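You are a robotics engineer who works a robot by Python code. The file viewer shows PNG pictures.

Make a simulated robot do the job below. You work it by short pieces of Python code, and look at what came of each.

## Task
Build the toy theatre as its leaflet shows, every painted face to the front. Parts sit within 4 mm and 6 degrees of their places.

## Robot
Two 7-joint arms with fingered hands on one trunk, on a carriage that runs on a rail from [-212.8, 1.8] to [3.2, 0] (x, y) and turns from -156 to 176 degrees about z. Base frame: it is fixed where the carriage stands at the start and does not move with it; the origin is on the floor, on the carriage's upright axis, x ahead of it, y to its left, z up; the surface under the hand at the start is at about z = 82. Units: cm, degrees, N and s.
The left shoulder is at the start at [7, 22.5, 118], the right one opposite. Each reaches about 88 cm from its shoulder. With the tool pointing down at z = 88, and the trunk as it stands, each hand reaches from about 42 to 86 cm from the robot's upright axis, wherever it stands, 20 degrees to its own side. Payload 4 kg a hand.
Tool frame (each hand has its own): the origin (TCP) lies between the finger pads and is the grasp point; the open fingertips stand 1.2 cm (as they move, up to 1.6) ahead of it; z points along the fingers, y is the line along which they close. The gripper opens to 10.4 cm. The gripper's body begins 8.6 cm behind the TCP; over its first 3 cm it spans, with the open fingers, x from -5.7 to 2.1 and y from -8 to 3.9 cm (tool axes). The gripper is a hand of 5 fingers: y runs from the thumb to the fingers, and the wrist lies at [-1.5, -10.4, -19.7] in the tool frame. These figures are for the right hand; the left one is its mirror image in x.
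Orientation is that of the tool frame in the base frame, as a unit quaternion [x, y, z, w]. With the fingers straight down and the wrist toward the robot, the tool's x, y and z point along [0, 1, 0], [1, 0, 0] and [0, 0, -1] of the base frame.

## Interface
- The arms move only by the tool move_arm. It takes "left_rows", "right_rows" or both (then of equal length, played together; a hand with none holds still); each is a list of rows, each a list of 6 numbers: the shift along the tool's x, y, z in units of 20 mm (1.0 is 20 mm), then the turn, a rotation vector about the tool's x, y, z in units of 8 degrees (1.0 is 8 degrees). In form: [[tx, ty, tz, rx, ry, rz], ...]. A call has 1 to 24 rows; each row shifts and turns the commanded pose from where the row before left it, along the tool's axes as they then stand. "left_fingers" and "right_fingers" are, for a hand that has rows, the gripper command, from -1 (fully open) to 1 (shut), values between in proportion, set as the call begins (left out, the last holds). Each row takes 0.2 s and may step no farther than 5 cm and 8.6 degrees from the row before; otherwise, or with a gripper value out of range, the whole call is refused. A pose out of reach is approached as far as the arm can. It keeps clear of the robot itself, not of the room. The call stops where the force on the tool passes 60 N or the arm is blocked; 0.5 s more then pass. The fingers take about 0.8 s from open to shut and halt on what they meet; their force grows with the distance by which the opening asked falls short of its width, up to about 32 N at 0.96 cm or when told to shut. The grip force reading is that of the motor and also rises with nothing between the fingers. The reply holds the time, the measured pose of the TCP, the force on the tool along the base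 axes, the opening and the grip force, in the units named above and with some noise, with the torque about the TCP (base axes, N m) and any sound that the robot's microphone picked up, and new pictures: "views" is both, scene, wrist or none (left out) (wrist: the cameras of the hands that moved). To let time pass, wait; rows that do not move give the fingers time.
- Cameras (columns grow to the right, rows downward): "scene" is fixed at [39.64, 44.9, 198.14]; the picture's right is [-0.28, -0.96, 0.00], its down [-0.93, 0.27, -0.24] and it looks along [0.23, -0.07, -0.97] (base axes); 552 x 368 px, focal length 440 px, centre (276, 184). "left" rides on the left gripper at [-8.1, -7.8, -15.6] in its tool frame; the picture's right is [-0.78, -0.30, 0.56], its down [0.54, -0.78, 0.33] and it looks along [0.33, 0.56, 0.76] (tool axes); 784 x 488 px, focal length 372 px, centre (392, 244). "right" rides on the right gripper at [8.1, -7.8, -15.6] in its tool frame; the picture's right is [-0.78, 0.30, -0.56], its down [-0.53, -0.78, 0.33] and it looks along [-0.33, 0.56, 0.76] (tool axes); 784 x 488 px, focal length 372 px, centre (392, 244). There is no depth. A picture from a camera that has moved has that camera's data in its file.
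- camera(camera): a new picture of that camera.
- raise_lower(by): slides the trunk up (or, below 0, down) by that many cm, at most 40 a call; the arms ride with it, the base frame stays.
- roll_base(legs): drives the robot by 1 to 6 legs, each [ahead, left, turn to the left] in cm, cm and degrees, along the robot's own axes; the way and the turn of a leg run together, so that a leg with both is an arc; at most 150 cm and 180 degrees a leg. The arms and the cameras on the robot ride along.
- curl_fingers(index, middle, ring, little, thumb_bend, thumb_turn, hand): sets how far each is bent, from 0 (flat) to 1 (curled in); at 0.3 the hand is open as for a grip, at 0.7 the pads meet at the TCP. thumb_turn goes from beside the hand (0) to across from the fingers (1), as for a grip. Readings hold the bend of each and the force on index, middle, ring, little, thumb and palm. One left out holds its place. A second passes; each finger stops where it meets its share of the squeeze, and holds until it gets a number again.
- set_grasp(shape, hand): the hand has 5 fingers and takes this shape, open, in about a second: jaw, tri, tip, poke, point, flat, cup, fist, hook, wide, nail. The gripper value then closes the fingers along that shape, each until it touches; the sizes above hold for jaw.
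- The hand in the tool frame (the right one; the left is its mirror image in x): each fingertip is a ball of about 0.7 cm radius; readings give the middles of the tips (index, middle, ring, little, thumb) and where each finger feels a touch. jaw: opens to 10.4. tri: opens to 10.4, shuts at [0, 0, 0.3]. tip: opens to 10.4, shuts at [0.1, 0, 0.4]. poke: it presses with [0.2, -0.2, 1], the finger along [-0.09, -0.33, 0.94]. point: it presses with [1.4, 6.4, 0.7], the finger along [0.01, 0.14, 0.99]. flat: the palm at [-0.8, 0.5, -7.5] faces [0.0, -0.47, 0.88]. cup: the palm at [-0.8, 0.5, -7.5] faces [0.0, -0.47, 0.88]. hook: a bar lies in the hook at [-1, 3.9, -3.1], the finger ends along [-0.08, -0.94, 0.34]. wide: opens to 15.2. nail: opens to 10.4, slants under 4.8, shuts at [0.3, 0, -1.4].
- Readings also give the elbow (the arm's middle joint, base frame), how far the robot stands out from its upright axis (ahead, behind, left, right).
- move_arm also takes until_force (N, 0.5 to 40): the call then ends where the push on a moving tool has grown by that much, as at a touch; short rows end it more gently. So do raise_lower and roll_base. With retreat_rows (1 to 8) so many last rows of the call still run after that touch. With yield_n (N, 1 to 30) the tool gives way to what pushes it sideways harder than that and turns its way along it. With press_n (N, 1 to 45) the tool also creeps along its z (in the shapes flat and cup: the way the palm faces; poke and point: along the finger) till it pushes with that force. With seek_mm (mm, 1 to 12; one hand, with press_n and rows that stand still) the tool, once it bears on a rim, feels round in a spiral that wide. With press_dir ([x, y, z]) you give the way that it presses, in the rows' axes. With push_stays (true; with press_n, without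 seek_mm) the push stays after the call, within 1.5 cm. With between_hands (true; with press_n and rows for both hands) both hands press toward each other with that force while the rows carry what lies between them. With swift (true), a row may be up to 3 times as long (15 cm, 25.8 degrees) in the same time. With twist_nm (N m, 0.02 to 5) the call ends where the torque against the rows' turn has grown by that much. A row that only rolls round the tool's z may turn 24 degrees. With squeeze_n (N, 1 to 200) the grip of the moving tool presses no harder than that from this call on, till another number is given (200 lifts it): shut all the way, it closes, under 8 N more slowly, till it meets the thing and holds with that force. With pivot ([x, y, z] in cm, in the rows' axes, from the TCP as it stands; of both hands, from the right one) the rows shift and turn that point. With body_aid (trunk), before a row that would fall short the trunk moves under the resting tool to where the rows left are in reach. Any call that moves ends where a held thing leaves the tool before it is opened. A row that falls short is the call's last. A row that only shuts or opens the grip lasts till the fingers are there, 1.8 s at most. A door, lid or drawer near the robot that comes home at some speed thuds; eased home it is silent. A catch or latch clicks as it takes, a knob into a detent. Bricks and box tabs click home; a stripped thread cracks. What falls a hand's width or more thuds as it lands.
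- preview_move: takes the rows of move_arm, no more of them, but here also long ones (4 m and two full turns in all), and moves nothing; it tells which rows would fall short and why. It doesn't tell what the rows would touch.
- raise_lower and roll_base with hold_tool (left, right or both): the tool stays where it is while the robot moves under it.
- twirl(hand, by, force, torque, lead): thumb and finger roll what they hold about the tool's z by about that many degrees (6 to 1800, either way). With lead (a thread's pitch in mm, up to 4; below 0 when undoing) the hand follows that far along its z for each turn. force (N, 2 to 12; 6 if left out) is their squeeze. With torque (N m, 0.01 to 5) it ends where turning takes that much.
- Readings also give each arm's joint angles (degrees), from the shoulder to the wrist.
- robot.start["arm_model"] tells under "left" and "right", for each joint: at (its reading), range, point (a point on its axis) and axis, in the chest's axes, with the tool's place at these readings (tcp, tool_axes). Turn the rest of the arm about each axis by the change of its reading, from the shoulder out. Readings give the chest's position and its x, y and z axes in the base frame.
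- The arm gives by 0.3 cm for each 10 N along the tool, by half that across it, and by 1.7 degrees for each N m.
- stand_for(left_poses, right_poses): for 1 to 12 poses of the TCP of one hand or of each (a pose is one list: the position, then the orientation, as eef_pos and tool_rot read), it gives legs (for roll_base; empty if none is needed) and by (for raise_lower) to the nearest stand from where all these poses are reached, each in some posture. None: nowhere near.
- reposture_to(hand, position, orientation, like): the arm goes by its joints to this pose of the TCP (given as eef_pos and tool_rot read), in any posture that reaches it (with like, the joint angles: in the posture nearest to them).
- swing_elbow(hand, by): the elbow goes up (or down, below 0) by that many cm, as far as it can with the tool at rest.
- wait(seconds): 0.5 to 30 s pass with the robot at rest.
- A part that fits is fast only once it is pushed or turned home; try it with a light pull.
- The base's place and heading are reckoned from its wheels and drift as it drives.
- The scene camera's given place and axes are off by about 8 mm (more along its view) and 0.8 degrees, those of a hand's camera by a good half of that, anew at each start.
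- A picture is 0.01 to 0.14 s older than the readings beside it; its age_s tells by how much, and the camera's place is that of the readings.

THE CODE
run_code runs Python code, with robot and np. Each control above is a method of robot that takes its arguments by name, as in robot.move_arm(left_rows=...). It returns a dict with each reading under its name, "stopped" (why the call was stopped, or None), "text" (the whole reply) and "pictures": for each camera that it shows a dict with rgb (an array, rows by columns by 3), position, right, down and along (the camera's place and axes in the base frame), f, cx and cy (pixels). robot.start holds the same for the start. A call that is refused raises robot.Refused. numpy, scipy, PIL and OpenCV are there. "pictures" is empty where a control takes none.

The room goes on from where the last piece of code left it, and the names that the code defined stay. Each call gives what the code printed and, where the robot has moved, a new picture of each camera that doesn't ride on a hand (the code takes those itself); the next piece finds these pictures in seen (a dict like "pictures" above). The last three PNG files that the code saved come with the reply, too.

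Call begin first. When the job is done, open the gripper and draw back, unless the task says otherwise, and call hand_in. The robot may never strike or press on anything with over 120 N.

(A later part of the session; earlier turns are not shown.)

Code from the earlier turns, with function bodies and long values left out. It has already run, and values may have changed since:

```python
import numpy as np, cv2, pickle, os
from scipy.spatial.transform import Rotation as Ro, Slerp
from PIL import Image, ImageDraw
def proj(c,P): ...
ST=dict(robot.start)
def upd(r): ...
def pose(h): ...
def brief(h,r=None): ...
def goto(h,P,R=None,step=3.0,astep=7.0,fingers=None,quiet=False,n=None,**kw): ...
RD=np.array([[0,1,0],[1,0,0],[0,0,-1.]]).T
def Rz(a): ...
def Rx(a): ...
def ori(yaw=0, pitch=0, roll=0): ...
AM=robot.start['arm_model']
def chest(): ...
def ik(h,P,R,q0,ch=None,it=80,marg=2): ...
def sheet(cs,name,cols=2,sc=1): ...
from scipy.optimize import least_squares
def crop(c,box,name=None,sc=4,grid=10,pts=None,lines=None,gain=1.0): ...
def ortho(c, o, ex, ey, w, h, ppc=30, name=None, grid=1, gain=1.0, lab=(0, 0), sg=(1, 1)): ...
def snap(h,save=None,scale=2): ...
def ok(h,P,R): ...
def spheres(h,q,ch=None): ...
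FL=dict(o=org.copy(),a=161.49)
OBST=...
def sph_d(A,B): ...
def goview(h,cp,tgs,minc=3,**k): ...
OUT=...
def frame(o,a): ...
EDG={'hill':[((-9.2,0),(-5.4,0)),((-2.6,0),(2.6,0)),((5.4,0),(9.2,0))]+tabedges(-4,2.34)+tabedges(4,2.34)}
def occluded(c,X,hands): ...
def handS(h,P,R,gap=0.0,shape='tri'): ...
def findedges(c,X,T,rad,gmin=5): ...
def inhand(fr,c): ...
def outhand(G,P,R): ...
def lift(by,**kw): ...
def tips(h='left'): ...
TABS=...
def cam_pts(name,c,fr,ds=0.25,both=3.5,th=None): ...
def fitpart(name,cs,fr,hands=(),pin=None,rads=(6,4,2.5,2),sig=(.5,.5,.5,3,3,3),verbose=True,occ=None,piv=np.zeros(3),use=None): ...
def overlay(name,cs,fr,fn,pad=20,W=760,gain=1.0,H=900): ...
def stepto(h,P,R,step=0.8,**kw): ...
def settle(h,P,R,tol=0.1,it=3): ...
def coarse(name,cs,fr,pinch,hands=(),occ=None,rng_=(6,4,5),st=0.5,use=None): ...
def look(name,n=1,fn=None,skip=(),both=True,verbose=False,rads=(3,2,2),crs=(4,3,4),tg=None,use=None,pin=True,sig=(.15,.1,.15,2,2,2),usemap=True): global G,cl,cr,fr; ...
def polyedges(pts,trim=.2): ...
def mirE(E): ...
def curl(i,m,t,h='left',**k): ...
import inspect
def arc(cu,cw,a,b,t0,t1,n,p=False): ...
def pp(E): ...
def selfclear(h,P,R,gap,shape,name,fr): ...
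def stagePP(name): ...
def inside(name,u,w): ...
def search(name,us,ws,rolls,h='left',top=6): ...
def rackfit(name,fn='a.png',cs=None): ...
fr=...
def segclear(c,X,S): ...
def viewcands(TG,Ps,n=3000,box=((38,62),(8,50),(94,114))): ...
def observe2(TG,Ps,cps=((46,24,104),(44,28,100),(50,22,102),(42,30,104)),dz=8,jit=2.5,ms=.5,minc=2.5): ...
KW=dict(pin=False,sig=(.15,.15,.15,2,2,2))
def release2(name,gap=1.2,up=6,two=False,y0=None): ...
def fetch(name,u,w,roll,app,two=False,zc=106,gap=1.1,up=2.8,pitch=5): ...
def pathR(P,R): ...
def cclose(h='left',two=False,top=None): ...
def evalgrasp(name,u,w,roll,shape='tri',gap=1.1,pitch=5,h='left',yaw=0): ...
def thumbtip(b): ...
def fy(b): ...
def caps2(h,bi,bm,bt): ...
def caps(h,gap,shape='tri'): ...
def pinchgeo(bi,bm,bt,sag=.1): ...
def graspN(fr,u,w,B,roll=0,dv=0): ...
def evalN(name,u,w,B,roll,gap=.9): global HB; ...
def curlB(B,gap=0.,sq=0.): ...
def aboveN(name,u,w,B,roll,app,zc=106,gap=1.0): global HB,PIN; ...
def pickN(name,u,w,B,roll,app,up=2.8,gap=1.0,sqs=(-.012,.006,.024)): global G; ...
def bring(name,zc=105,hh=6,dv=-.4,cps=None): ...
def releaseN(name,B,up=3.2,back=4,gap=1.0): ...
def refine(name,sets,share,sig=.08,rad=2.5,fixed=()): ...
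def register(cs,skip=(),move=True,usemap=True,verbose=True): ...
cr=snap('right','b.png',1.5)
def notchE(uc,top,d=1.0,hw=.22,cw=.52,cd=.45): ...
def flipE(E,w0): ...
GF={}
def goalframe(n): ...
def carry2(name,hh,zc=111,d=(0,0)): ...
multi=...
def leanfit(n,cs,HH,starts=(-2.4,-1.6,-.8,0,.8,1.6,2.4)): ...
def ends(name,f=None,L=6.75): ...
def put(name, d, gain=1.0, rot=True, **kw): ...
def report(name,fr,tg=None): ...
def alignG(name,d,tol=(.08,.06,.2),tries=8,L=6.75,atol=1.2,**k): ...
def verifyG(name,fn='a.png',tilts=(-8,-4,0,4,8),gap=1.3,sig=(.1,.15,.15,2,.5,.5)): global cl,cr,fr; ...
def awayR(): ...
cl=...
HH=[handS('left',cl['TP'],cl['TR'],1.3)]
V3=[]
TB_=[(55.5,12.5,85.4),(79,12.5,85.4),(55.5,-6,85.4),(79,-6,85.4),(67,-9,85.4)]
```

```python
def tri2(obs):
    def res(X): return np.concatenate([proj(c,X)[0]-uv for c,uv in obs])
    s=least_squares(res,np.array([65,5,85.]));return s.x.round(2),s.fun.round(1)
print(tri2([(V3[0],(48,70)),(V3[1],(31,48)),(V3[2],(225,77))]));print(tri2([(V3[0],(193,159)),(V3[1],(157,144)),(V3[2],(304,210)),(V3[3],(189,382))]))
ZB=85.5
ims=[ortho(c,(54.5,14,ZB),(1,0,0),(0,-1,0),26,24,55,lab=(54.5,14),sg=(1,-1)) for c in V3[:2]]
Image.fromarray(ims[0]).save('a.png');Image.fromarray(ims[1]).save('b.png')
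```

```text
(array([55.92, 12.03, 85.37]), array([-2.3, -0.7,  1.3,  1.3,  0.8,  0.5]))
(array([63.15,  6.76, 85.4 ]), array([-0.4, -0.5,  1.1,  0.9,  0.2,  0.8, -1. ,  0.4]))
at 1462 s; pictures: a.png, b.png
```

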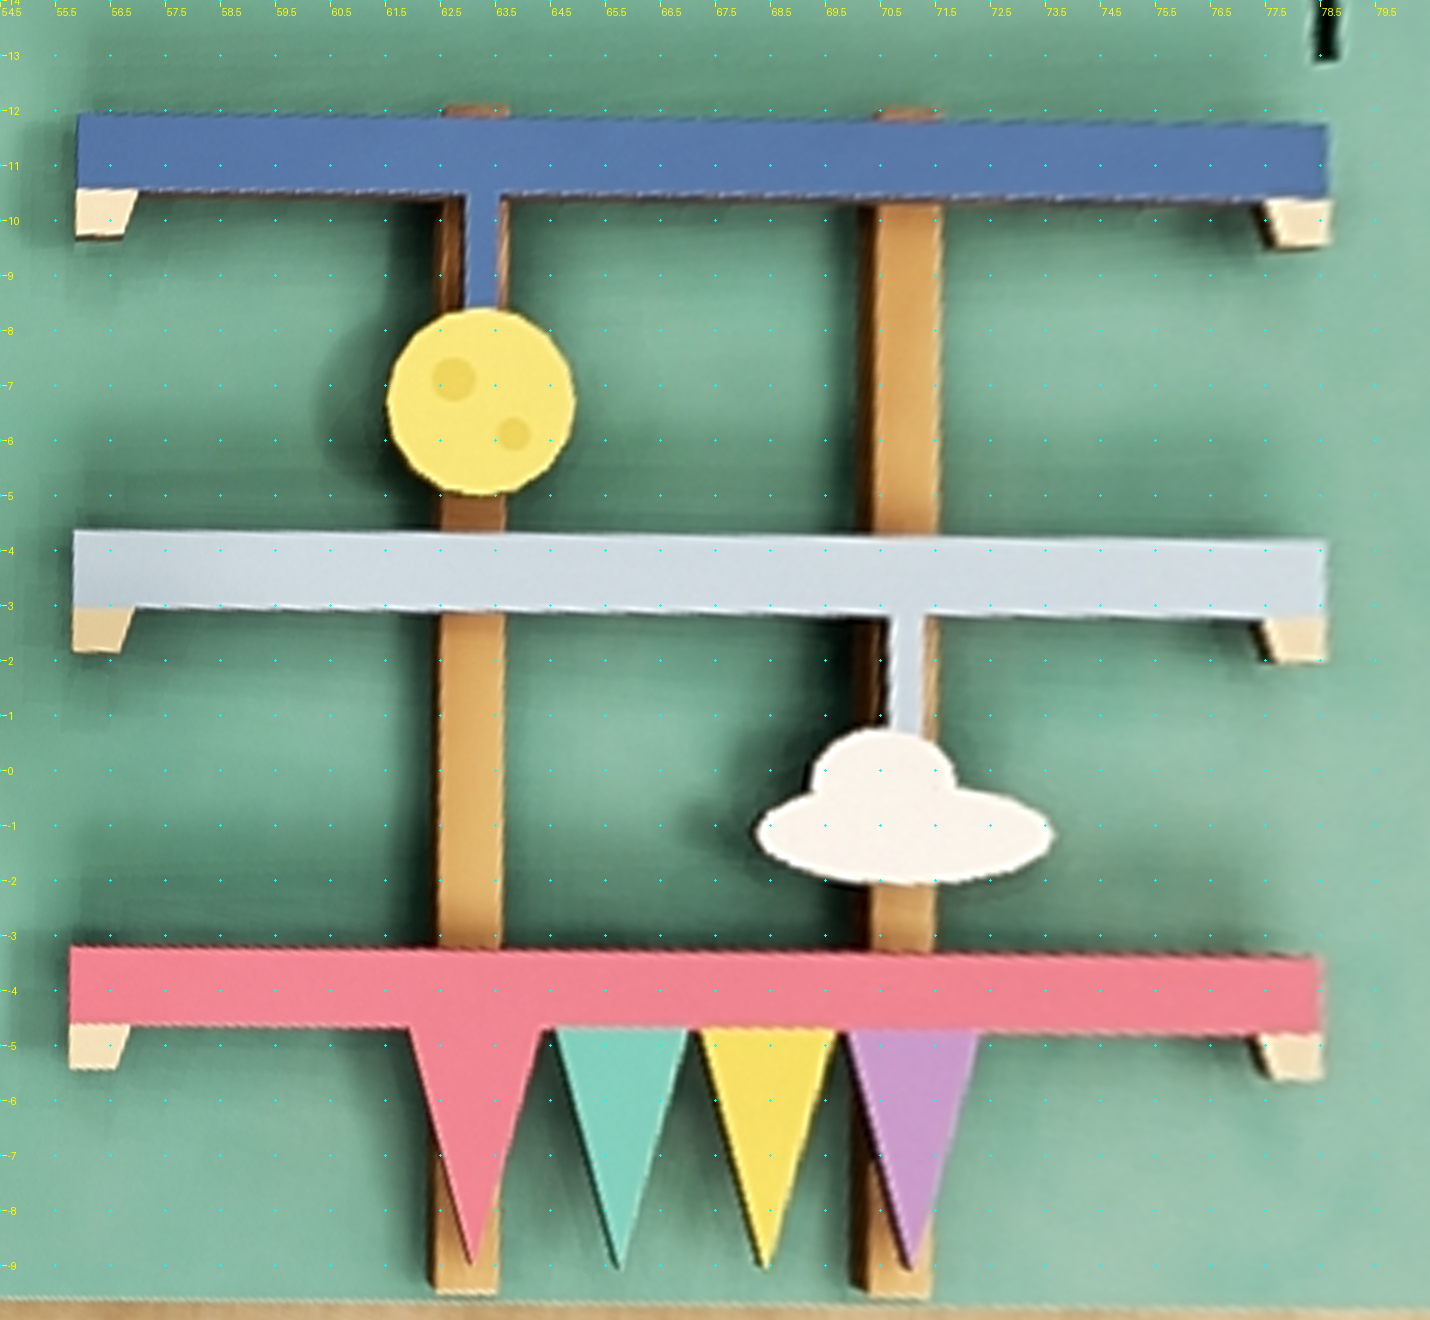

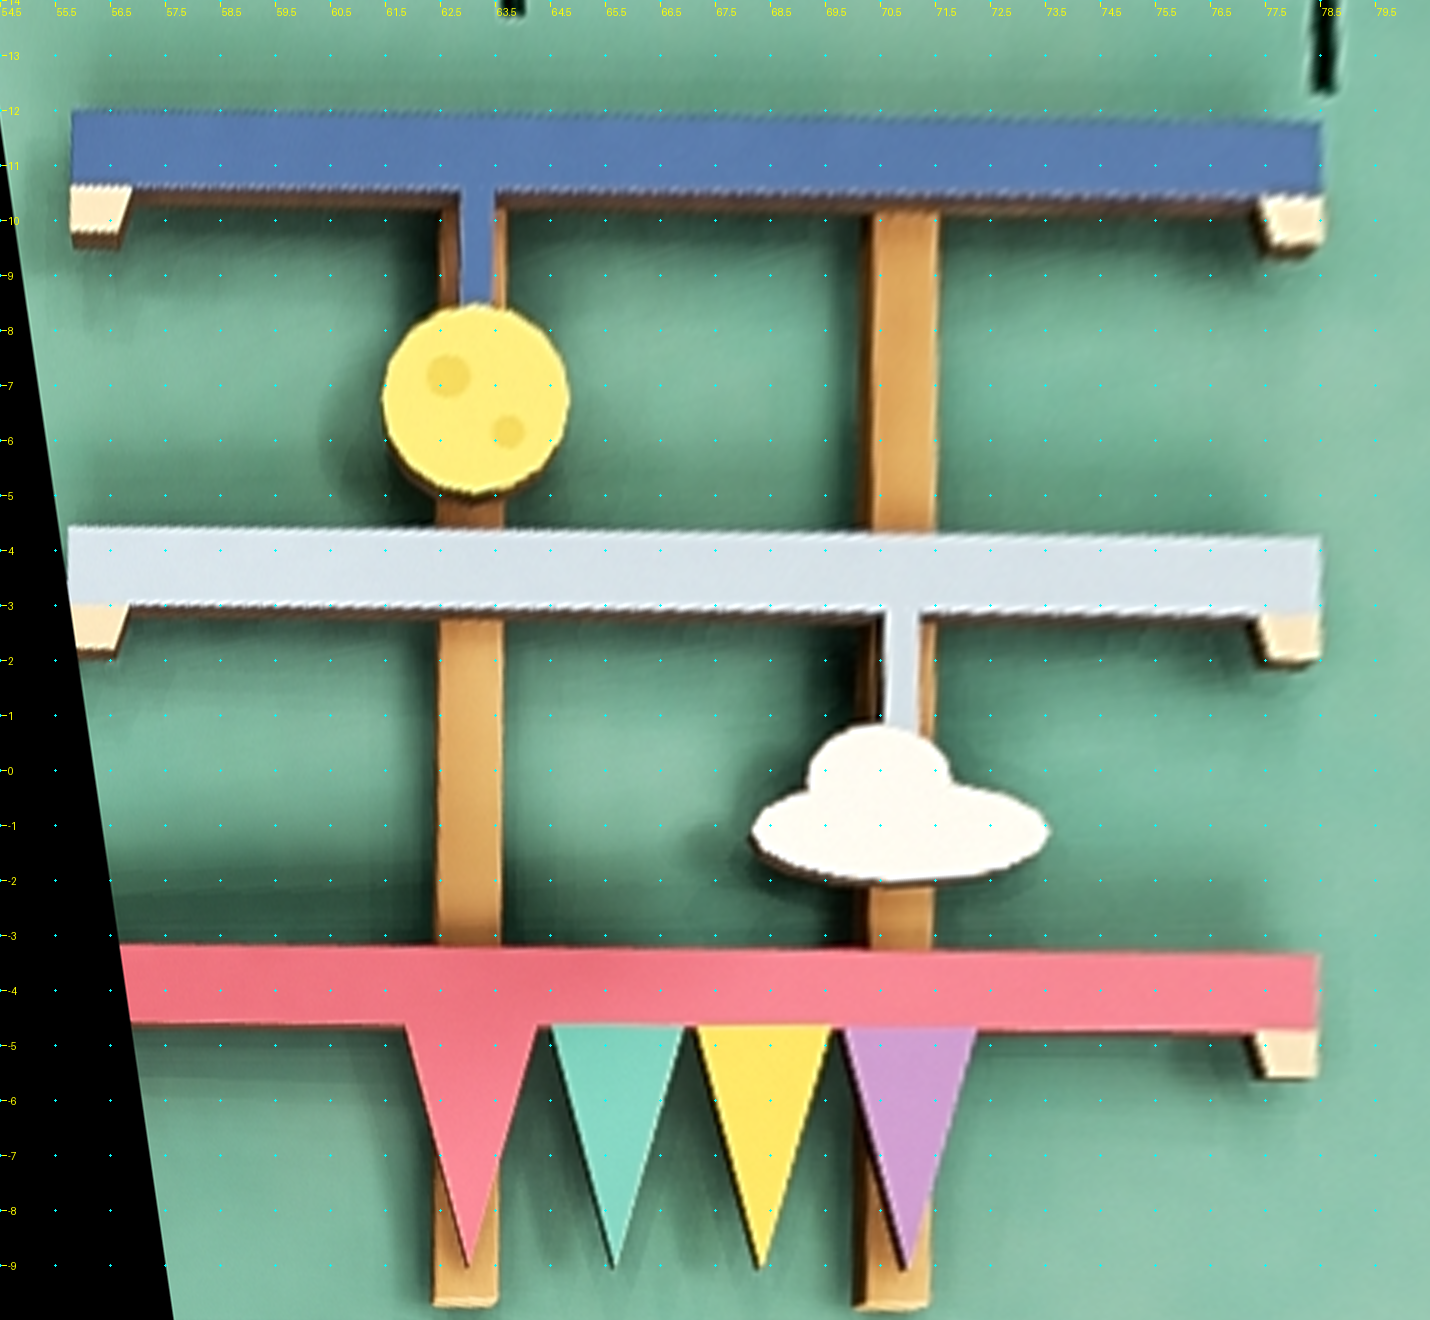

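```python
BH=1.4
def barE(gaps):
    E=[((11.2,BH),(6,BH)),((5.8,BH),(0.1,BH)),((-.1,BH),(-5.8,BH)),((-6,BH),(-11.2,BH)),((-11.4,BH-.12),(-11.4,-.68)),((11.4,-.68),(11.4,BH-.12))]
    h=polyedges([(10.27,0),(10.55,-.8),(11.4,-.8)],.1)+[((10.4,0),(11.3,0),'p')];E+=h+mirE(h);a=-10.1
    for g0,g1 in gaps+[(10.3,0)]:
        E+=[((a,0),(g0-.2,0))] if g0-a<8 else [((a,0),((a+g0)/2-.1,0)),(((a+g0)/2+.1,0),(g0-.2,0))];a=g1+.2
    return E
def stem(u,w): return [((u-.3,-.15),(u-.3,w)),((u+.3,w),(u+.3,-.15))]
EDG['moon']=barE([(-4.3,-3.7)])+stem(-4,-2)+arc(-4,-3.8,1.7,1.7,105,435,11)
EDG['cloud']=barE([(3.5,4.1)])+stem(3.8,-2)+arc(3.8,-4,2.7,.9,135,425,12)+arc(3.4,-3.05,1.3,1,95,185,3)+arc(3.4,-3.05,1.3,1,0,50,2)
EDG['bunt']=barE([(-5.2,5.2)])+sum([polyedges([(u-1.2,0),(u,-4.4),(u+1.2,0)],.4) for u in(-4,-4/3,4/3,4)],[])+[((u-1,0),(u+1,0),'p') for u in(-4/3,4/3,4)]
def barO(mid): return np.array([(-11.4,BH),(-11.4,-.8),(-10.55,-.8),(-10.27,0)]+mid+[(10.27,0),(10.55,-.8),(11.4,-.8),(11.4,BH)])
OUT['moon']=barO([(-4.3,0),(-4.3,-2.1)]+[(-4+1.7*np.cos(t),-3.8+1.7*np.sin(t)) for t in np.radians(np.arange(120,421,30))]+[(-3.7,-2.1),(-3.7,0)])
OUT['cloud']=barO([(3.5,0),(3.5,-2.05),(2.4,-2.4),(2.1,-3.3),(1.1,-4),(2,-4.7),(3.8,-4.9),(5.6,-4.7),(6.5,-4),(4.7,-3.1),(4.1,-2.2),(4.1,0)])
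OUT['bunt']=barO(sum([[(u-1.2,0),(u,-4.4),(u+1.2,0)] for u in(-4,-4/3,4/3,4)],[]))
MB=Rz(-.45)@np.array([[1,0,0],[0,0,1],[0,-1,0.]]);BP={}
for n,y,v in(('moon',10.5,4.5),('cloud',2.9,0),('bunt',-4.68,-4.5)):
    TABS[n]=[-10,10];GF[n]=(0,v,15.4,0)
    f=fitpart(n,V3[:3],(np.array([67.2,y,85.22]),MB),sig=(.3,.3,.3,.3,.3,1),rads=(4,2,2),verbose=False);BP[n]=f;print(n,f[0],Ro.from_matrix(MB.T@f[1]).as_rotvec(degrees=True))
multi(['moon','cloud','bunt'],V3[0],(30,50,410,400),'a.png',3.5,frs=BP)
def graspW(fr,u,pitch=5,roll=0,dv=0):
    # pinch across the bar's width: tool z along +v, tool y along +w
    o,M=fr;A=np.stack([-M[:,0],M[:,2],M[:,1]],1);R=A@RD.T@ori(0,pitch,roll);return o+M@[u,dv,BH/2]-R@[0,0,.33],R
def graspT(fr,u,w=.72,pitch=5,roll=0):
    o,M=fr;A=np.stack([-M[:,0],M[:,1],-M[:,2]],1);R=A@RD.T@ori(0,pitch,roll);return o+M@[u,0,w]-R@[0,0,.33],R
print(np.abs(graspT(goalframe('moon'),0)[1]-ori(FL['a'],5)).max(),np.abs(graspW(BP['moon'],6.6)[1]-ori(89.5,5)).max())
def marg(h,q): rg=np.array(AM[h]['range']);return np.minimum(q-rg[:,0],rg[:,1]-q).min()
for n in BP:
    for roll in(0,15,-15):
        q,e=ik('right',*graspW(BP[n],6.6,5,roll),ST['right_joint angles']);print(n,roll,q.round(0),round(e,2))
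print(ST['right_joint angles'])
L=[]
for x in(55,62):
  for y in(0,10,18):
    for z in(104,112):
      for yaw in(10,30,50,70):
        for tl in(0,15,30):
            f=frame([x,y,z],yaw);f=(f[0],f[1]@Rx(-tl))
            qr,er=ik('right',*graspW(f,6.6),[50,30,-60,100,20,-20,40]);ql,el=ik('left',*graspT(f,-.3),[45,50,-55,95,25,-60,40])
            if er<.1 and el<.1: L.append((round(min(marg('right',qr),marg('left',ql))),x,y,z,yaw,tl,qr.round(0).tolist(),ql.round(0).tolist()))
L.sort(key=lambda x:-x[0])
for l in L[:14]:print(l)
```

```text
moon [67.22 10.53 85.28] [0.06 0.02 0.08]
cloud [67.14  2.92 85.3 ] [0.42 0.07 0.02]
bunt [67.11 -4.66 85.28] [ 0.65  0.01 -0.1 ]
1.1102230246251565e-16 0.0014693766733243257
moon 0 [ 58.  -9. -62.  21.  92. -46. -83.] 7.07
moon 15 [ 61. -16. -55.   5.  93. -57. -84.] 10.63
moon -15 [ 56. -11. -63.  19.  93. -40. -93.] 4.83
cloud 0 [ 62. -10. -57.   5.  98. -55. -98.] 5.78
cloud 15 [ 58.  -4. -56.  19.  92. -62. -80.] 9.22
cloud -15 [  61.  -11.  -57.    4.  101.  -48. -110.] 2.78
bunt 0 [ 59.   2. -58.  19.  97. -59. -94.] 4.87
bunt 15 [ 63.  -4. -55.   4.  96. -69. -93.] 8.38
bunt -15 [  59.   -1.  -58.   13.  102.  -52. -110.] 5.49
[61.8, 4.3, -72.9, 50.0, 43.6, -59.7, 45.8]
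(12, 55, 18, 104, 10, 30, [-2.0, -11.0, -41.0, 91.0, -111.0, -30.0, 96.0], [52.0, 38.0, -50.0, 102.0, 52.0, -101.0, 57.0])
(12, 62, 0, 104, 10, 30, [-4.0, -11.0, -9.0, 100.0, -51.0, 6.0, 40.0], [61.0, 7.0, -54.0, 73.0, 40.0, -101.0, 58.0])
(10, 62, 18, 104, 10, 30, [9.0, -13.0, -37.0, 81.0, -110.0, -28.0, 100.0], [58.0, 31.0, -52.0, 85.0, 51.0, -97.0, 49.0])
(10, 62, 18, 104, 30, 30, [11.0, -13.0, -25.0, 80.0, -36.0, 8.0, 30.0], [55.0, 29.0, -47.0, 86.0, 45.0, -104.0, 66.0])
(8, 62, 0, 104, 30, 30, [10.0, 16.0, -26.0, 93.0, -16.0, 8.0, 35.0], [58.0, 5.0, -50.0, 74.0, 34.0, -107.0, 76.0])
(8, 62, 10, 104, 30, 0, [16.0, -10.0, -14.0, 57.0, -17.0, 59.0, 14.0], [48.0, 19.0, -55.0, 101.0, 7.0, -107.0, 77.0])
(8, 62, 10, 104, 30, 15, [10.0, -7.0, -18.0, 75.0, -23.0, 32.0, 22.0], [52.0, 19.0, -51.0, 94.0, 25.0, -107.0, 75.0])
(8, 62, 10, 104, 30, 30, [11.0, 1.0, -27.0, 88.0, -26.0, 6.0, 33.0], [56.0, 19.0, -48.0, 83.0, 40.0, -107.0, 71.0])
(7, 55, 18, 104, 30, 30, [-0.0, -11.0, -28.0, 92.0, -42.0, 5.0, 33.0], [48.0, 36.0, -46.0, 103.0, 47.0, -108.0, 75.0])
(7, 62, 10, 112, 10, 30, [3.0, -12.0, -27.0, 103.0, -67.0, -16.0, 53.0], [66.0, 20.0, -50.0, 83.0, 50.0, -108.0, 55.0])
(6, 55, 0, 104, 10, 30, [-16.0, -13.0, -10.0, 110.0, -57.0, 8.0, 43.0], [54.0, 11.0, -55.0, 91.0, 40.0, -109.0, 67.0])
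(6, 62, 0, 104, 10, 0, [4.0, -17.0, 4.0, 72.0, -26.0, 57.0, 10.0], [51.0, 11.0, -60.0, 97.0, 10.0, -97.0, 68.0])
(6, 62, 0, 104, 30, 0, [13.0, 2.0, -15.0, 64.0, -10.0, 58.0, 20.0], [50.0, 4.0, -59.0, 89.0, 2.0, -109.0, 80.0])
(6, 62, 0, 104, 30, 15, [9.0, 7.0, -18.0, 81.0, -14.0, 33.0, 26.0], [54.0, 5.0, -54.0, 83.0, 19.0, -109.0, 79.0])
at 1462 s; pictures: a.png
```

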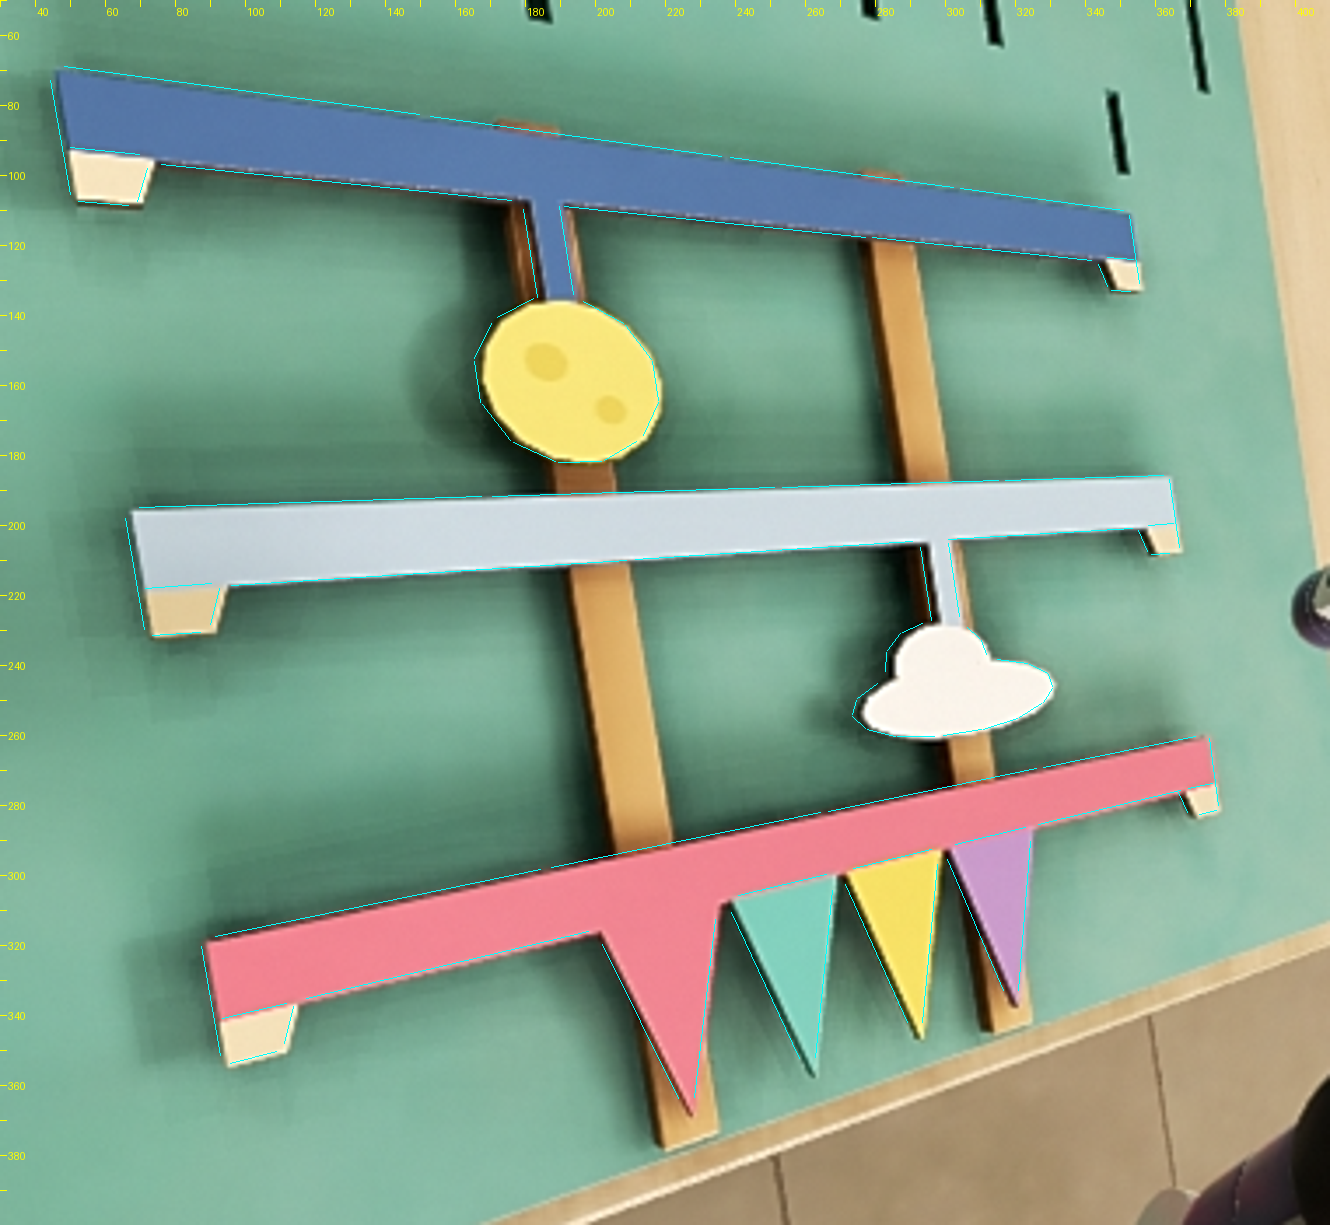

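```python
for n in BP:
    q,e=ik('right',*graspW(BP[n],-7,5,0),ST['right_joint angles']);print(n,q.round(0),round(e,2))
qpick=q
def hands2(f,u1,u2,r2=0,g2=1.4):
    P1,R1=graspW(f,u1);P2,R2=graspT(f,u2,roll=r2)
    C1=caps2('right',.62,.62,.63);C2=caps2('left',.645,.645,.65)
    return np.c_[P1+C1[:,:3]@R1.T,C1[:,3]],np.c_[P2+C2[:,:3]@R2.T,C2[:,3]]
f=frame([60,0,104],0)
for u2 in(0,1,2,3,4): print(u2,round(sph_d(*hands2(f,-7,u2)),2))
L=[]
for x in(56,63,70):
  for y in(-8,0,8):
    for z in(98,105):
      for yaw in(-10,10,30,50):
        for tl in(10,25,40,55):
            f=frame([x,y,z],yaw);f=(f[0],f[1]@Rx(-tl))
            qr,er=ik('right',*graspW(f,-7),[30,10,-35,85,10,-10,10]);
            if er>.1:continue
            ql,el=ik('left',*graspT(f,2.5),[45,30,-55,85,35,-80,55])
            if el<.1:
                Sr,Sl=spheres('right',qr),spheres('left',ql)
                L.append((round(min(marg('right',qr),marg('left',ql))),x,y,z,yaw,tl,qr.round(0).tolist(),ql.round(0).tolist(),round(sph_d(Sr[6:],Sl[6:]),1),round((Sr[:,2]-Sr[:,3]).min())))
L.sort(key=lambda x:-x[0])
for l in L[:20]:print(l)
```

```text
moon [ 54.  -3. -72.  38.  94. -50. -70.] 0.01
cloud [ 52.  10. -72.  50.  96. -52. -70.] 0.01
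bunt [ 51.  19. -71.  56. 100. -54. -75.] 0.02
0 1.34
1 2.07
2 2.89
3 3.71
4 4.32
(24, 70, 8, 98, 50, 25, [30.0, 6.0, -55.0, 58.0, 13.0, 34.0, 16.0], [64.0, 1.0, -51.0, 43.0, 28.0, -91.0, 81.0], np.float64(17.1), 89)
(21, 70, 8, 98, 50, 40, [34.0, 11.0, -59.0, 71.0, 20.0, 10.0, 15.0], [70.0, -2.0, -46.0, 23.0, 40.0, -86.0, 70.0], np.float64(15.8), 93)
(20, 63, 0, 98, 30, 40, [3.0, 1.0, -30.0, 93.0, -2.0, -3.0, 5.0], [61.0, -2.0, -52.0, 49.0, 41.0, -95.0, 68.0], np.float64(12.6), 93)
(20, 63, 0, 98, 50, 55, [29.0, 28.0, -58.0, 98.0, 26.0, -14.0, 13.0], [61.0, -1.0, -43.0, 39.0, 49.0, -95.0, 78.0], np.float64(14.9), 94)
(19, 63, 0, 98, 30, 25, [3.0, -0.0, -29.0, 82.0, -1.0, 23.0, 3.0], [57.0, 0.0, -56.0, 63.0, 29.0, -96.0, 77.0], np.float64(14.8), 89)
(19, 70, 0, 105, 30, 10, [16.0, -3.0, -29.0, 68.0, 2.0, 39.0, 4.0], [66.0, -4.0, -59.0, 56.0, 20.0, -94.0, 76.0], np.float64(15.3), 91)
(19, 70, 8, 98, 50, 10, [33.0, -4.0, -50.0, 34.0, 9.0, 62.0, 16.0], [60.0, 0.0, -56.0, 52.0, 14.0, -94.0, 89.0], np.float64(18.4), 84)
(19, 70, 8, 105, 50, 40, [36.0, 14.0, -56.0, 83.0, 22.0, -1.0, 14.0], [72.0, 1.0, -45.0, 34.0, 41.0, -96.0, 73.0], np.float64(13.5), 100)
(17, 63, 0, 98, 30, 10, [7.0, -3.0, -29.0, 66.0, -0.0, 49.0, 2.0], [54.0, 1.0, -62.0, 72.0, 15.0, -98.0, 83.0], np.float64(16.3), 84)
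(17, 63, 0, 98, 50, 40, [22.0, 26.0, -55.0, 92.0, 20.0, 8.0, 13.0], [58.0, -1.0, -47.0, 52.0, 37.0, -98.0, 87.0], np.float64(16.6), 93)
(17, 63, 8, 98, 50, 55, [27.0, 14.0, -55.0, 92.0, 19.0, -20.0, 11.0], [59.0, 9.0, -42.0, 48.0, 52.0, -98.0, 75.0], np.float64(13.0), 94)
(17, 70, 0, 98, 30, 10, [20.0, -5.0, -30.0, 48.0, 3.0, 53.0, 3.0], [61.0, -6.0, -60.0, 50.0, 16.0, -86.0, 77.0], np.float64(17.8), 84)
(16, 70, 0, 105, 30, 25, [14.0, -0.0, -29.0, 82.0, 1.0, 12.0, 6.0], [71.0, -7.0, -54.0, 40.0, 32.0, -91.0, 67.0], np.float64(13.8), 95)
(16, 70, 8, 105, 50, 25, [31.0, 10.0, -53.0, 74.0, 16.0, 21.0, 15.0], [68.0, 2.0, -50.0, 49.0, 30.0, -99.0, 81.0], np.float64(15.1), 96)
(15, 56, -8, 98, 50, 55, [16.0, 43.0, -52.0, 113.0, 26.0, -11.0, 13.0], [52.0, -5.0, -44.0, 58.0, 45.0, -100.0, 93.0], np.float64(17.5), 94)
(15, 63, 8, 98, 50, 40, [22.0, 13.0, -54.0, 86.0, 15.0, 3.0, 10.0], [56.0, 10.0, -46.0, 62.0, 40.0, -100.0, 83.0], np.float64(15.2), 93)
(14, 56, -8, 98, 30, 40, [-9.0, 14.0, -28.0, 108.0, 1.0, -1.0, 7.0], [55.0, -7.0, -54.0, 60.0, 37.0, -101.0, 80.0], np.float64(14.4), 93)
(14, 56, -8, 98, 30, 55, [-4.0, 16.0, -30.0, 115.0, 2.0, -27.0, 10.0], [59.0, -9.0, -49.0, 45.0, 49.0, -99.0, 72.0], np.float64(12.0), 94)
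(14, 63, 0, 98, 50, 25, [18.0, 21.0, -52.0, 81.0, 14.0, 31.0, 15.0], [57.0, -2.0, -53.0, 60.0, 24.0, -101.0, 93.0], np.float64(17.8), 89)
(14, 63, 0, 105, 30, 55, [12.0, 2.0, -34.0, 107.0, -1.0, -40.0, 9.0], [72.0, -6.0, -47.0, 31.0, 54.0, -101.0, 59.0], np.float64(7.1), 95)
at 1462 s; pictures: none, as the robot has not moved
```

```python
goto('right',pose('right')[0]+[-3,0,9],quiet=True)
Pg,Rg=graspW(BP['moon'],-7.0)
if ok('right',Pg+[0,0,12],Rg): goto('right',Pg+[0,0,12],Rg,step=2,astep=5)
upd(robot.set_grasp(shape='tri',hand='right'))
upd(robot.curl_fingers(hand='right',index=.6,middle=.6,ring=1,little=1,thumb_bend=.62,thumb_turn=1));tips('right')
curl(.612,.612,.625,'right');tips('right')
goto('right',Pg+[0,0,3],Rg,step=1.5);print(ST['right_joint angles'])
cr=snap('right','b.png',1.5);HR=lambda c,B=(.612,.612,.625):(lambda C:np.c_[c['TP']+C[:,:3]@c['TR'].T,C[:,3]])(caps2('right',*B))
f=fitpart('moon',[cr],BP['moon'],[HR(cr)],sig=(.2,.05,.2,.2,.2,.5),rads=(4,2,2),verbose=False);print(f[0]-BP['moon'][0]);overlay('moon',[cr],f,'a.png',W=1200)
```

```text
right at [60.26 11.37 97.38] err [ 0.03  0.11 -0.24] aerr 0.1 F [-0.1, 0.2, 0.2] gap 10.19 stop None
1469.3 [[0.69, 2.17, 0.46], [-1.1, 2.03, 0.37]] [0.03, -1.83, 0.33] [[0.41, 4.52, -0.39], None, None, None, None] [0.0, 0.0, 0.0, 0.0, 0.0, 0.1] [0.58, 0.6, 1.0, 1.0, 0.62, 1.0]
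1470.2 [[0.55, 1.9, 0.41], [-1.11, 1.95, 0.4]] [0.03, -1.83, 0.33] [[0.41, 4.52, -0.39], None, None, None, None] [0.1, 0.0, 0.0, 0.0, 0.1, 0.0] [0.61, 0.61, 1.0, 1.0, 0.62, 1.0]
right at [60.14 11.25 88.55] err [-0.09 -0.01 -0.07] aerr 0.1 F [-0.1, 0.0, 0.6] gap 2.23 stop None
[53.8, 0.1, -69.3, 45.7, 88.5, -52.8, -63.4]
[-0.01 -0.   -0.07]
at 1472 s; pictures: scene, b.png, a.png
```

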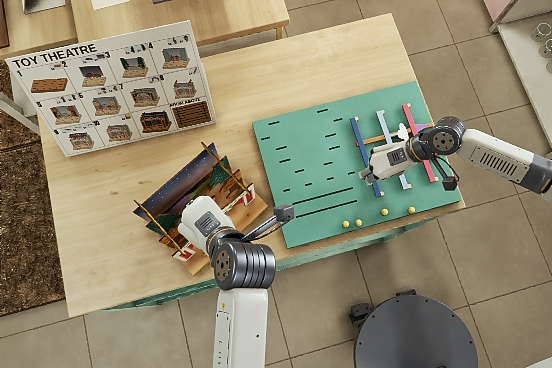

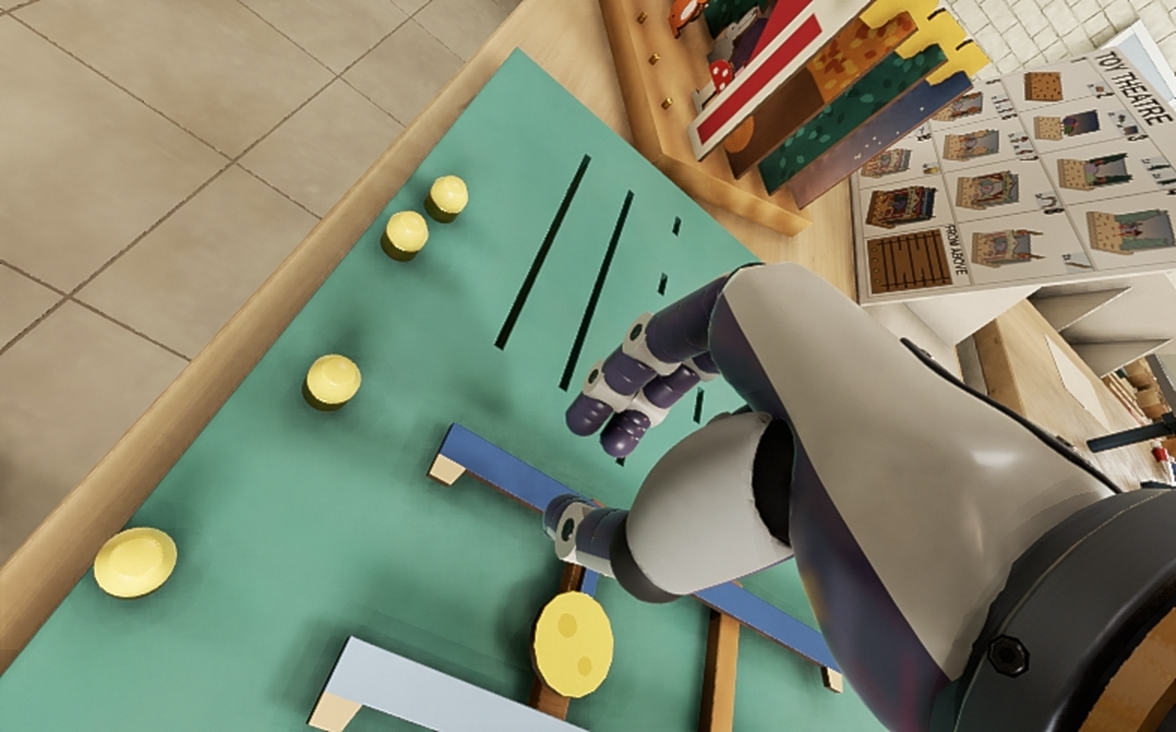

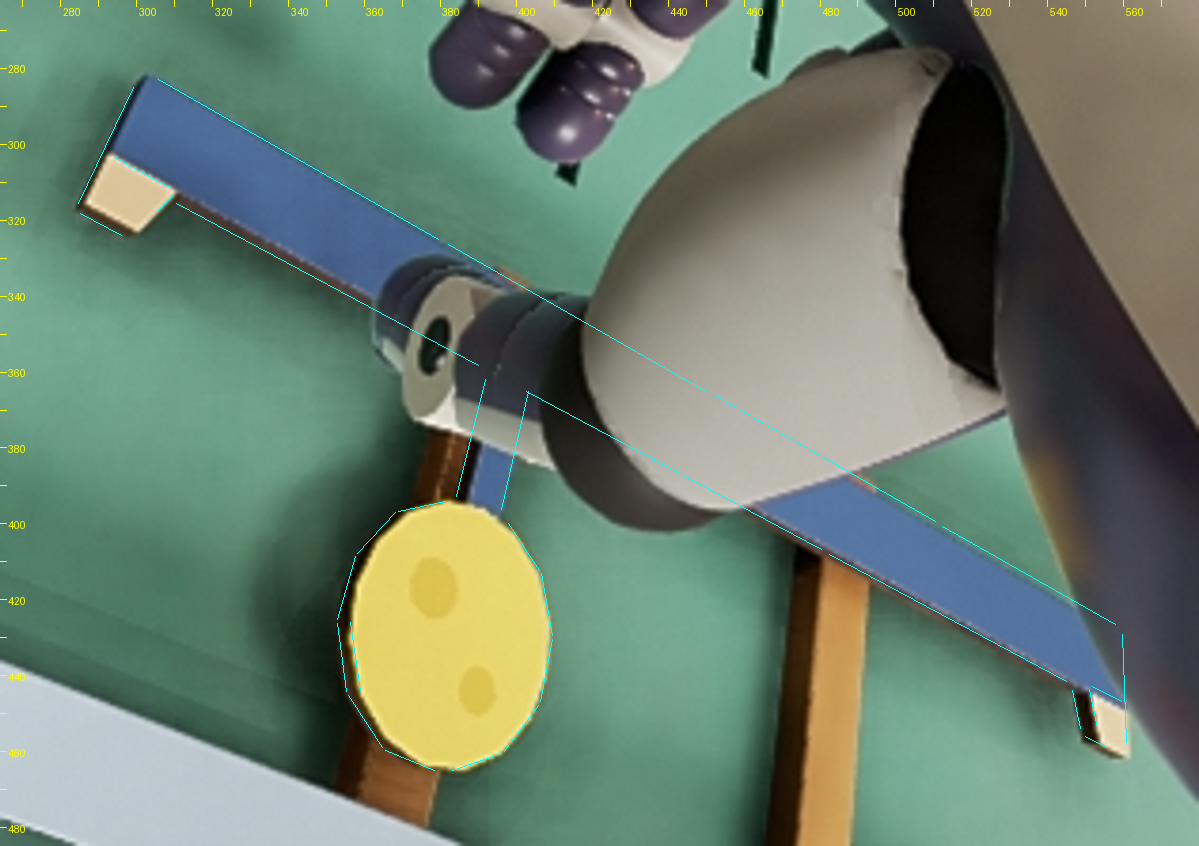

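```python
def pickW(name,fr_,u=-7.0,up=2.0):
    global GR
    Pg,Rg=graspW(fr_,u);stepto('right',Pg+[0,0,1.8],Rg);settle('right',Pg+[0,0,1.8],Rg,tol=.09,it=4)
    r=lift(Pg[2]-pose('right')[0][2],until_force=3);e=pose('right')[0]-Pg;print(e)
    if e[2]>.12 and not r['stopped']: r=lift(-e[2],until_force=3);print(pose('right')[0]-Pg)
    brief('right')
    if r['stopped'] or max(r['right_finger forces'])>1: print('TOUCH');return False
    for a in((.64,.64,.648),(.656,.655,.662),(.666,.662,.671),(.678,.669,.681)): curl(*a,'right');tips('right')
    P,R=pose('right');GR=(R.T@(fr_[0]-P),R.T@fr_[1])
    if ST['right_finger forces'][4]<3.5: print('NO GRIP');return False
    r=lift(up,until_force=5);upd(robot.wait(seconds=1));brief('right');tips('right');return True
BHOLD=(.67,.665,.675)
def quickR(name,crs=(12,10,8),fn='a.png'):
    global GR,fr,cr
    cr=snap('right');HH=[HR(cr,BHOLD)];pinch=cr['TP']+cr['TR']@[0,0,.33];f0=outhand(GR,cr['TP'],cr['TR'])
    fr=coarse(name,[cr],f0,pinch,HH,None,crs,st=1);fr=fitpart(name,[cr],fr,HH,sig=(.15,.15,.1,3,2,2),rads=(4,2,2),piv=fr[1].T@(pinch-fr[0]),verbose=False)
    GR=inhand(fr,cr);print('change',Ro.from_matrix(f0[1].T@fr[1]).as_rotvec(degrees=True),'pinch at',fr[1].T@(pinch-fr[0]));overlay(name,[cr],fr,fn,pad=30,W=1200)
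f=(np.r_[f[0][:2],85.24],BP['moon'][1])
if pickW('moon',f): quickR('moon')
snap('right','b.png',1.5);
```

```text
settled err [-0.04  0.    0.01]
[ 0.01 -0.02  0.11]
right pos [60.22 11.24 85.69] F [-0.2, 0.0, -0.6] M [-0.01, -0.03, 0.02] gap 2.23 ff [0.0, 0.0, 0.0, 0.1, 0.0, 0.1] stop None
1477.5 [[0.57, 1.53, 0.4], [-1.08, 1.52, 0.38]] [0.03, -1.61, 0.29] [[0.41, 4.52, -0.39], None, None, None, None] [0.0, 0.1, 0.0, 0.0, 0.1, 0.1] [0.64, 0.64, 1.0, 1.0, 0.63, 1.0]
1478.8 [[0.57, 1.31, 0.3], [-1.07, 1.42, 0.46]] [-0.02, -1.31, 0.29] [[0.56, 0.78, 0.27], [-1.12, 0.78, 0.45], None, None, [0.01, -0.63, 0.3]] [1.2, 0.5, 0.0, 0.0, 1.7, 0.1] [0.66, 0.65, 1.0, 1.0, 0.66, 1.0]
1480.2 [[0.34, 1.21, 0.5], [-1.3, 1.18, 0.51]] [-0.03, -1.29, 0.41] [[0.34, 0.75, 0.48], [-1.32, 0.64, 0.58], None, None, [-0.1, -0.7, 0.47]] [3.5, 1.8, 0.0, 0.0, 5.2, 0.0] [0.65, 0.65, 1.0, 1.0, 0.69, 1.0]
1481.5 [[0.65, 1.07, 0.46], [-1.06, 0.81, 0.36]] [-0.12, -1.86, 0.4] [None, [-0.87, 0.22, 0.39], None, None, [0.09, -1.61, 0.8]] [0.1, 0.4, 0.1, 0.0, 0.4, 0.1] [0.67, 0.69, 1.0, 1.0, 0.65, 1.0]
NO GRIP
at 1482 s; pictures: scene, b.png
```

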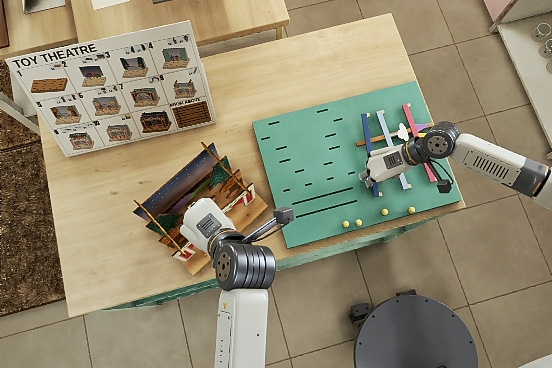

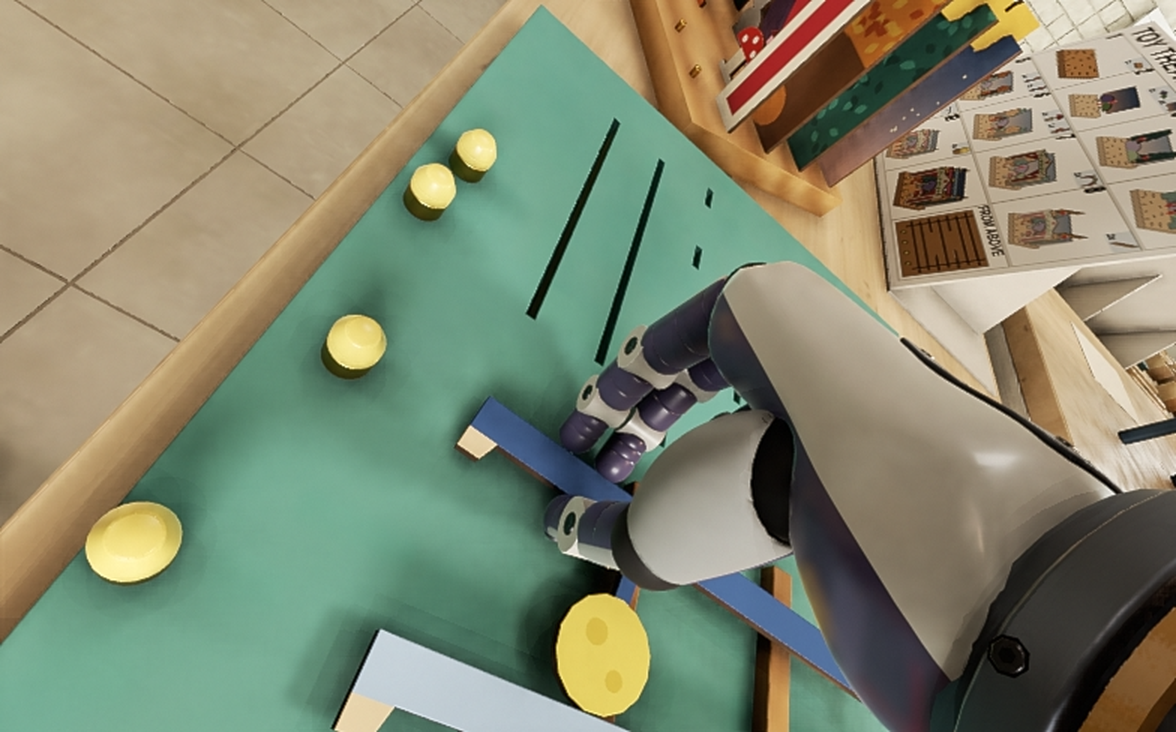

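```python
print(ST['text'][:300]);curl(.612,.612,.60,'right');tips('right');lift(3.5)
cr=snap('right','b.png',1.5)
def refit_flat(n,cs,HH,rng_=(1.2,1.2,10)):
    o,M=BP[n];best=None
    for dy in np.arange(-rng_[1],rng_[1]+.01,.3):
        f=coarse(n,cs,(o+[0,dy,0],M),o+[0,dy,0]+M@[-7,0,.7],HH,None,(0,rng_[2],0),st=1)
        f=fitpart(n,cs,f,HH,sig=(.3,.03,.3,.1,1,.1),rads=(4,2,2),verbose=False);sc=score(n,cs,f,HH)
        if best is None or sc>best[0]:best=(sc,f)
    f=best[1];print(n,f[0],Ro.from_matrix(MB.T@f[1]).as_rotvec(degrees=True),round(best[0]));return f
def score(n,cs,f,HH,occ=None):
    sc=0
    for c in cs:
        Pn,Tn,Id=cam_pts(n,c,f);X=f[0]+Pn@f[1].T;q,nr,g=findedges(c,X,Tn@f[1].T,1.5);g&=~occluded(c,X,HH)
        if occ is not None:g&=~occ(c,X)
        sc+=np.exp(-(((proj(c,X)-q)*nr).sum(1)[g]/.7)**2).sum()
    return sc
BP['moon']=(np.r_[BP['moon'][0][:2],85.24],BP['moon'][1]);f=refit_flat('moon',[cr],[HR(cr)]);overlay('moon',[cr],f,'a.png',W=1200)
```

```text
clock: 1481.5
left_eef_pos: [55.98, 52.22, 112.37]
left_tool_rot: [0.521, 0.852, 0.041, 0.021]
left_contact_force: [-0.1, -0.4, 0.6]
left_mean force: [0.08, -0.09, 0.07]
left_moment: [0.02, 0.0, 0.0]
left_finger_gap: 1.4
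left_finger_force: 0.1
left_shape: fingers
left_bend: [0.65, 0.65, 1.0, 1.0, 0.
1482.5 [[0.5, 1.75, 0.43], [-1.14, 1.85, 0.41]] [0.03, -2.15, 0.31] [None, [-0.87, 0.22, 0.39], None, None, [0.09, -1.61, 0.8]] [0.0, 0.0, 0.0, 0.0, 0.0, 0.0] [0.61, 0.61, 1.0, 1.0, 0.61, 1.0]
moon [67.21  9.2  85.2 ] [0.01 6.46 0.1 ] 144
at 1484 s; pictures: scene, b.png, a.png
```

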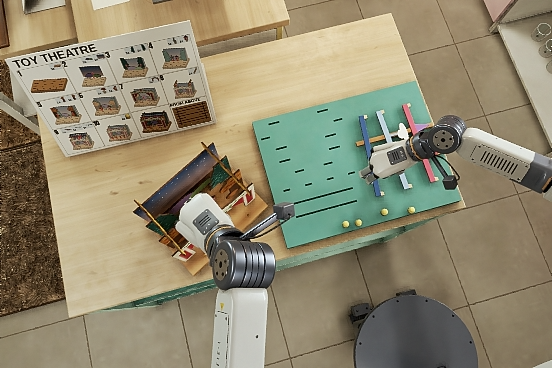

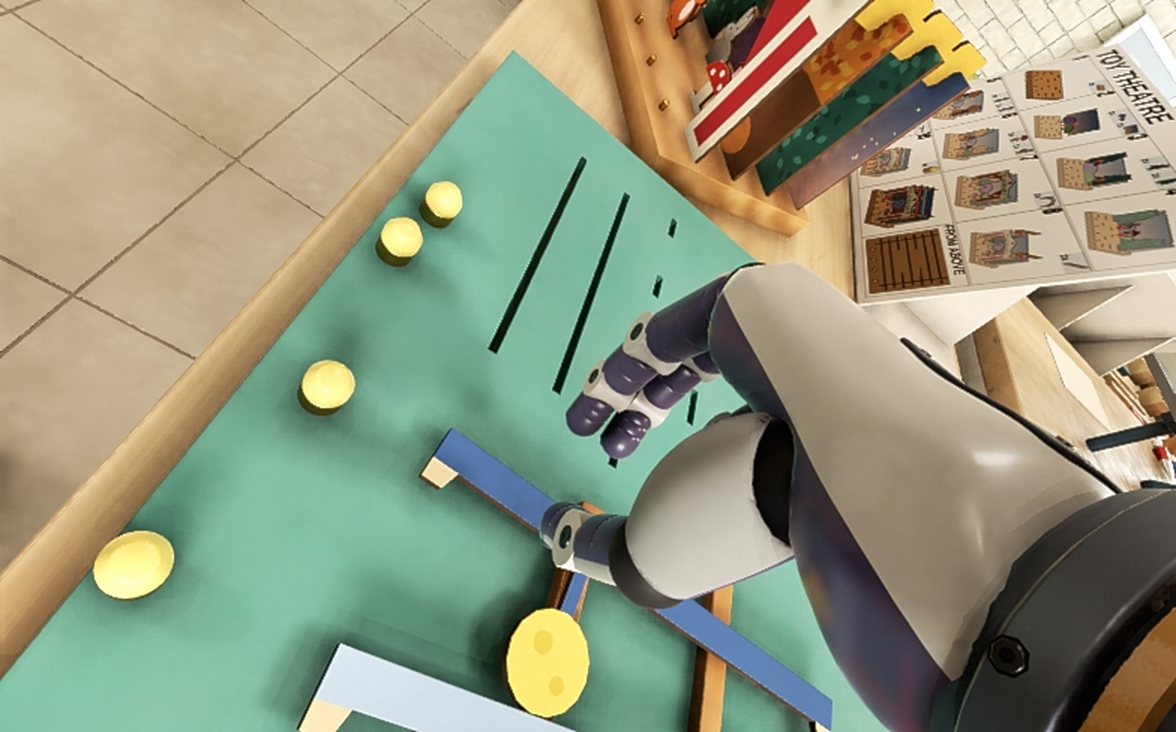

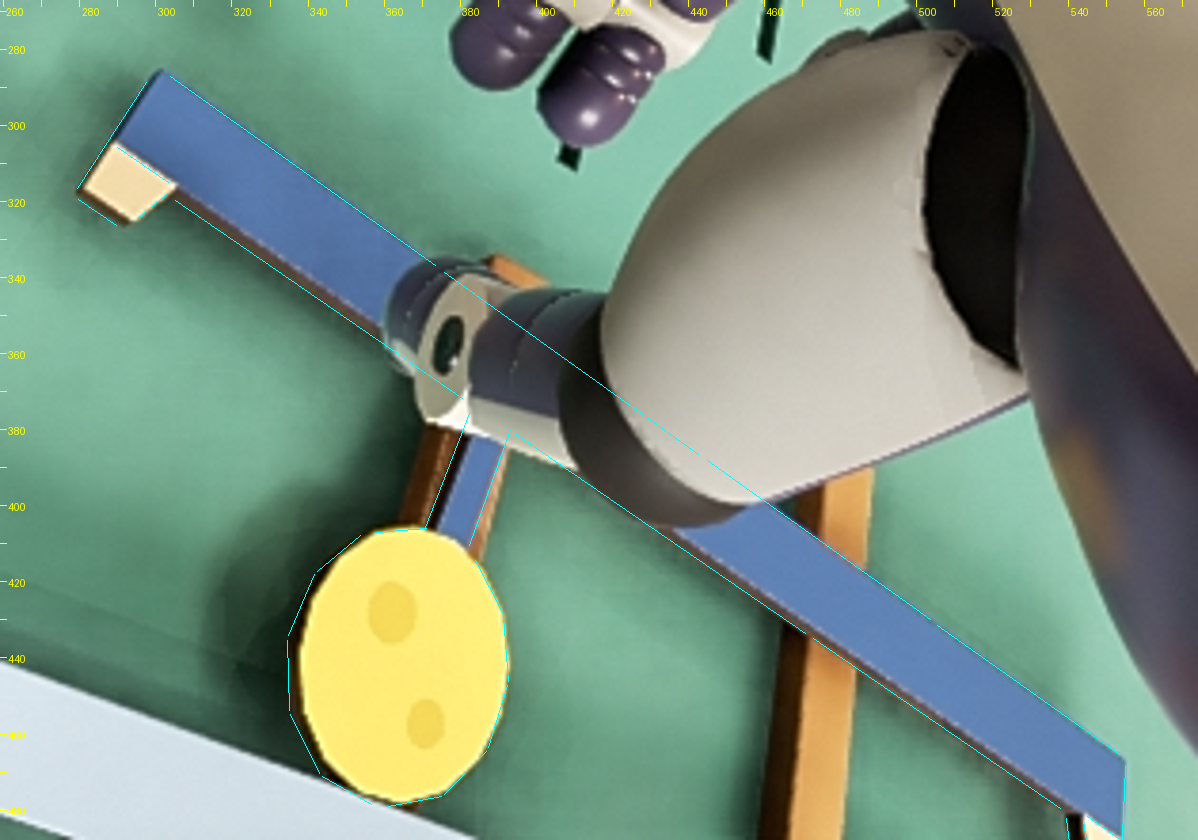

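```python
src=inspect.getsource(pickW).replace("((.64,.64,.648),(.656,.655,.662),(.666,.662,.671),(.678,.669,.681))","((.645,.645,.65),(.674,.667,.679))");exec(src,globals())
curl(.612,.612,.622,'right');f=(np.r_[f[0][:2],85.22],f[1]);BP['moon']=f
if pickW('moon',f): quickR('moon')
snap('right','b.png',1.5);
```

```text
settled err [ 0.02 -0.01  0.01]
[ 0.16 -0.19  0.19]
right pos [60.5  10.52 85.75] F [0.7, 0.9, 0.7] M [0.0, 0.0, -0.01] gap 2.29 ff [0.0, 0.0, 0.0, 0.1, 0.3, 0.0] stop the force on the tool changed by as much as was asked; the commanded pose is now the measured one
TOUCH
at 1489 s; pictures: scene, b.png
```

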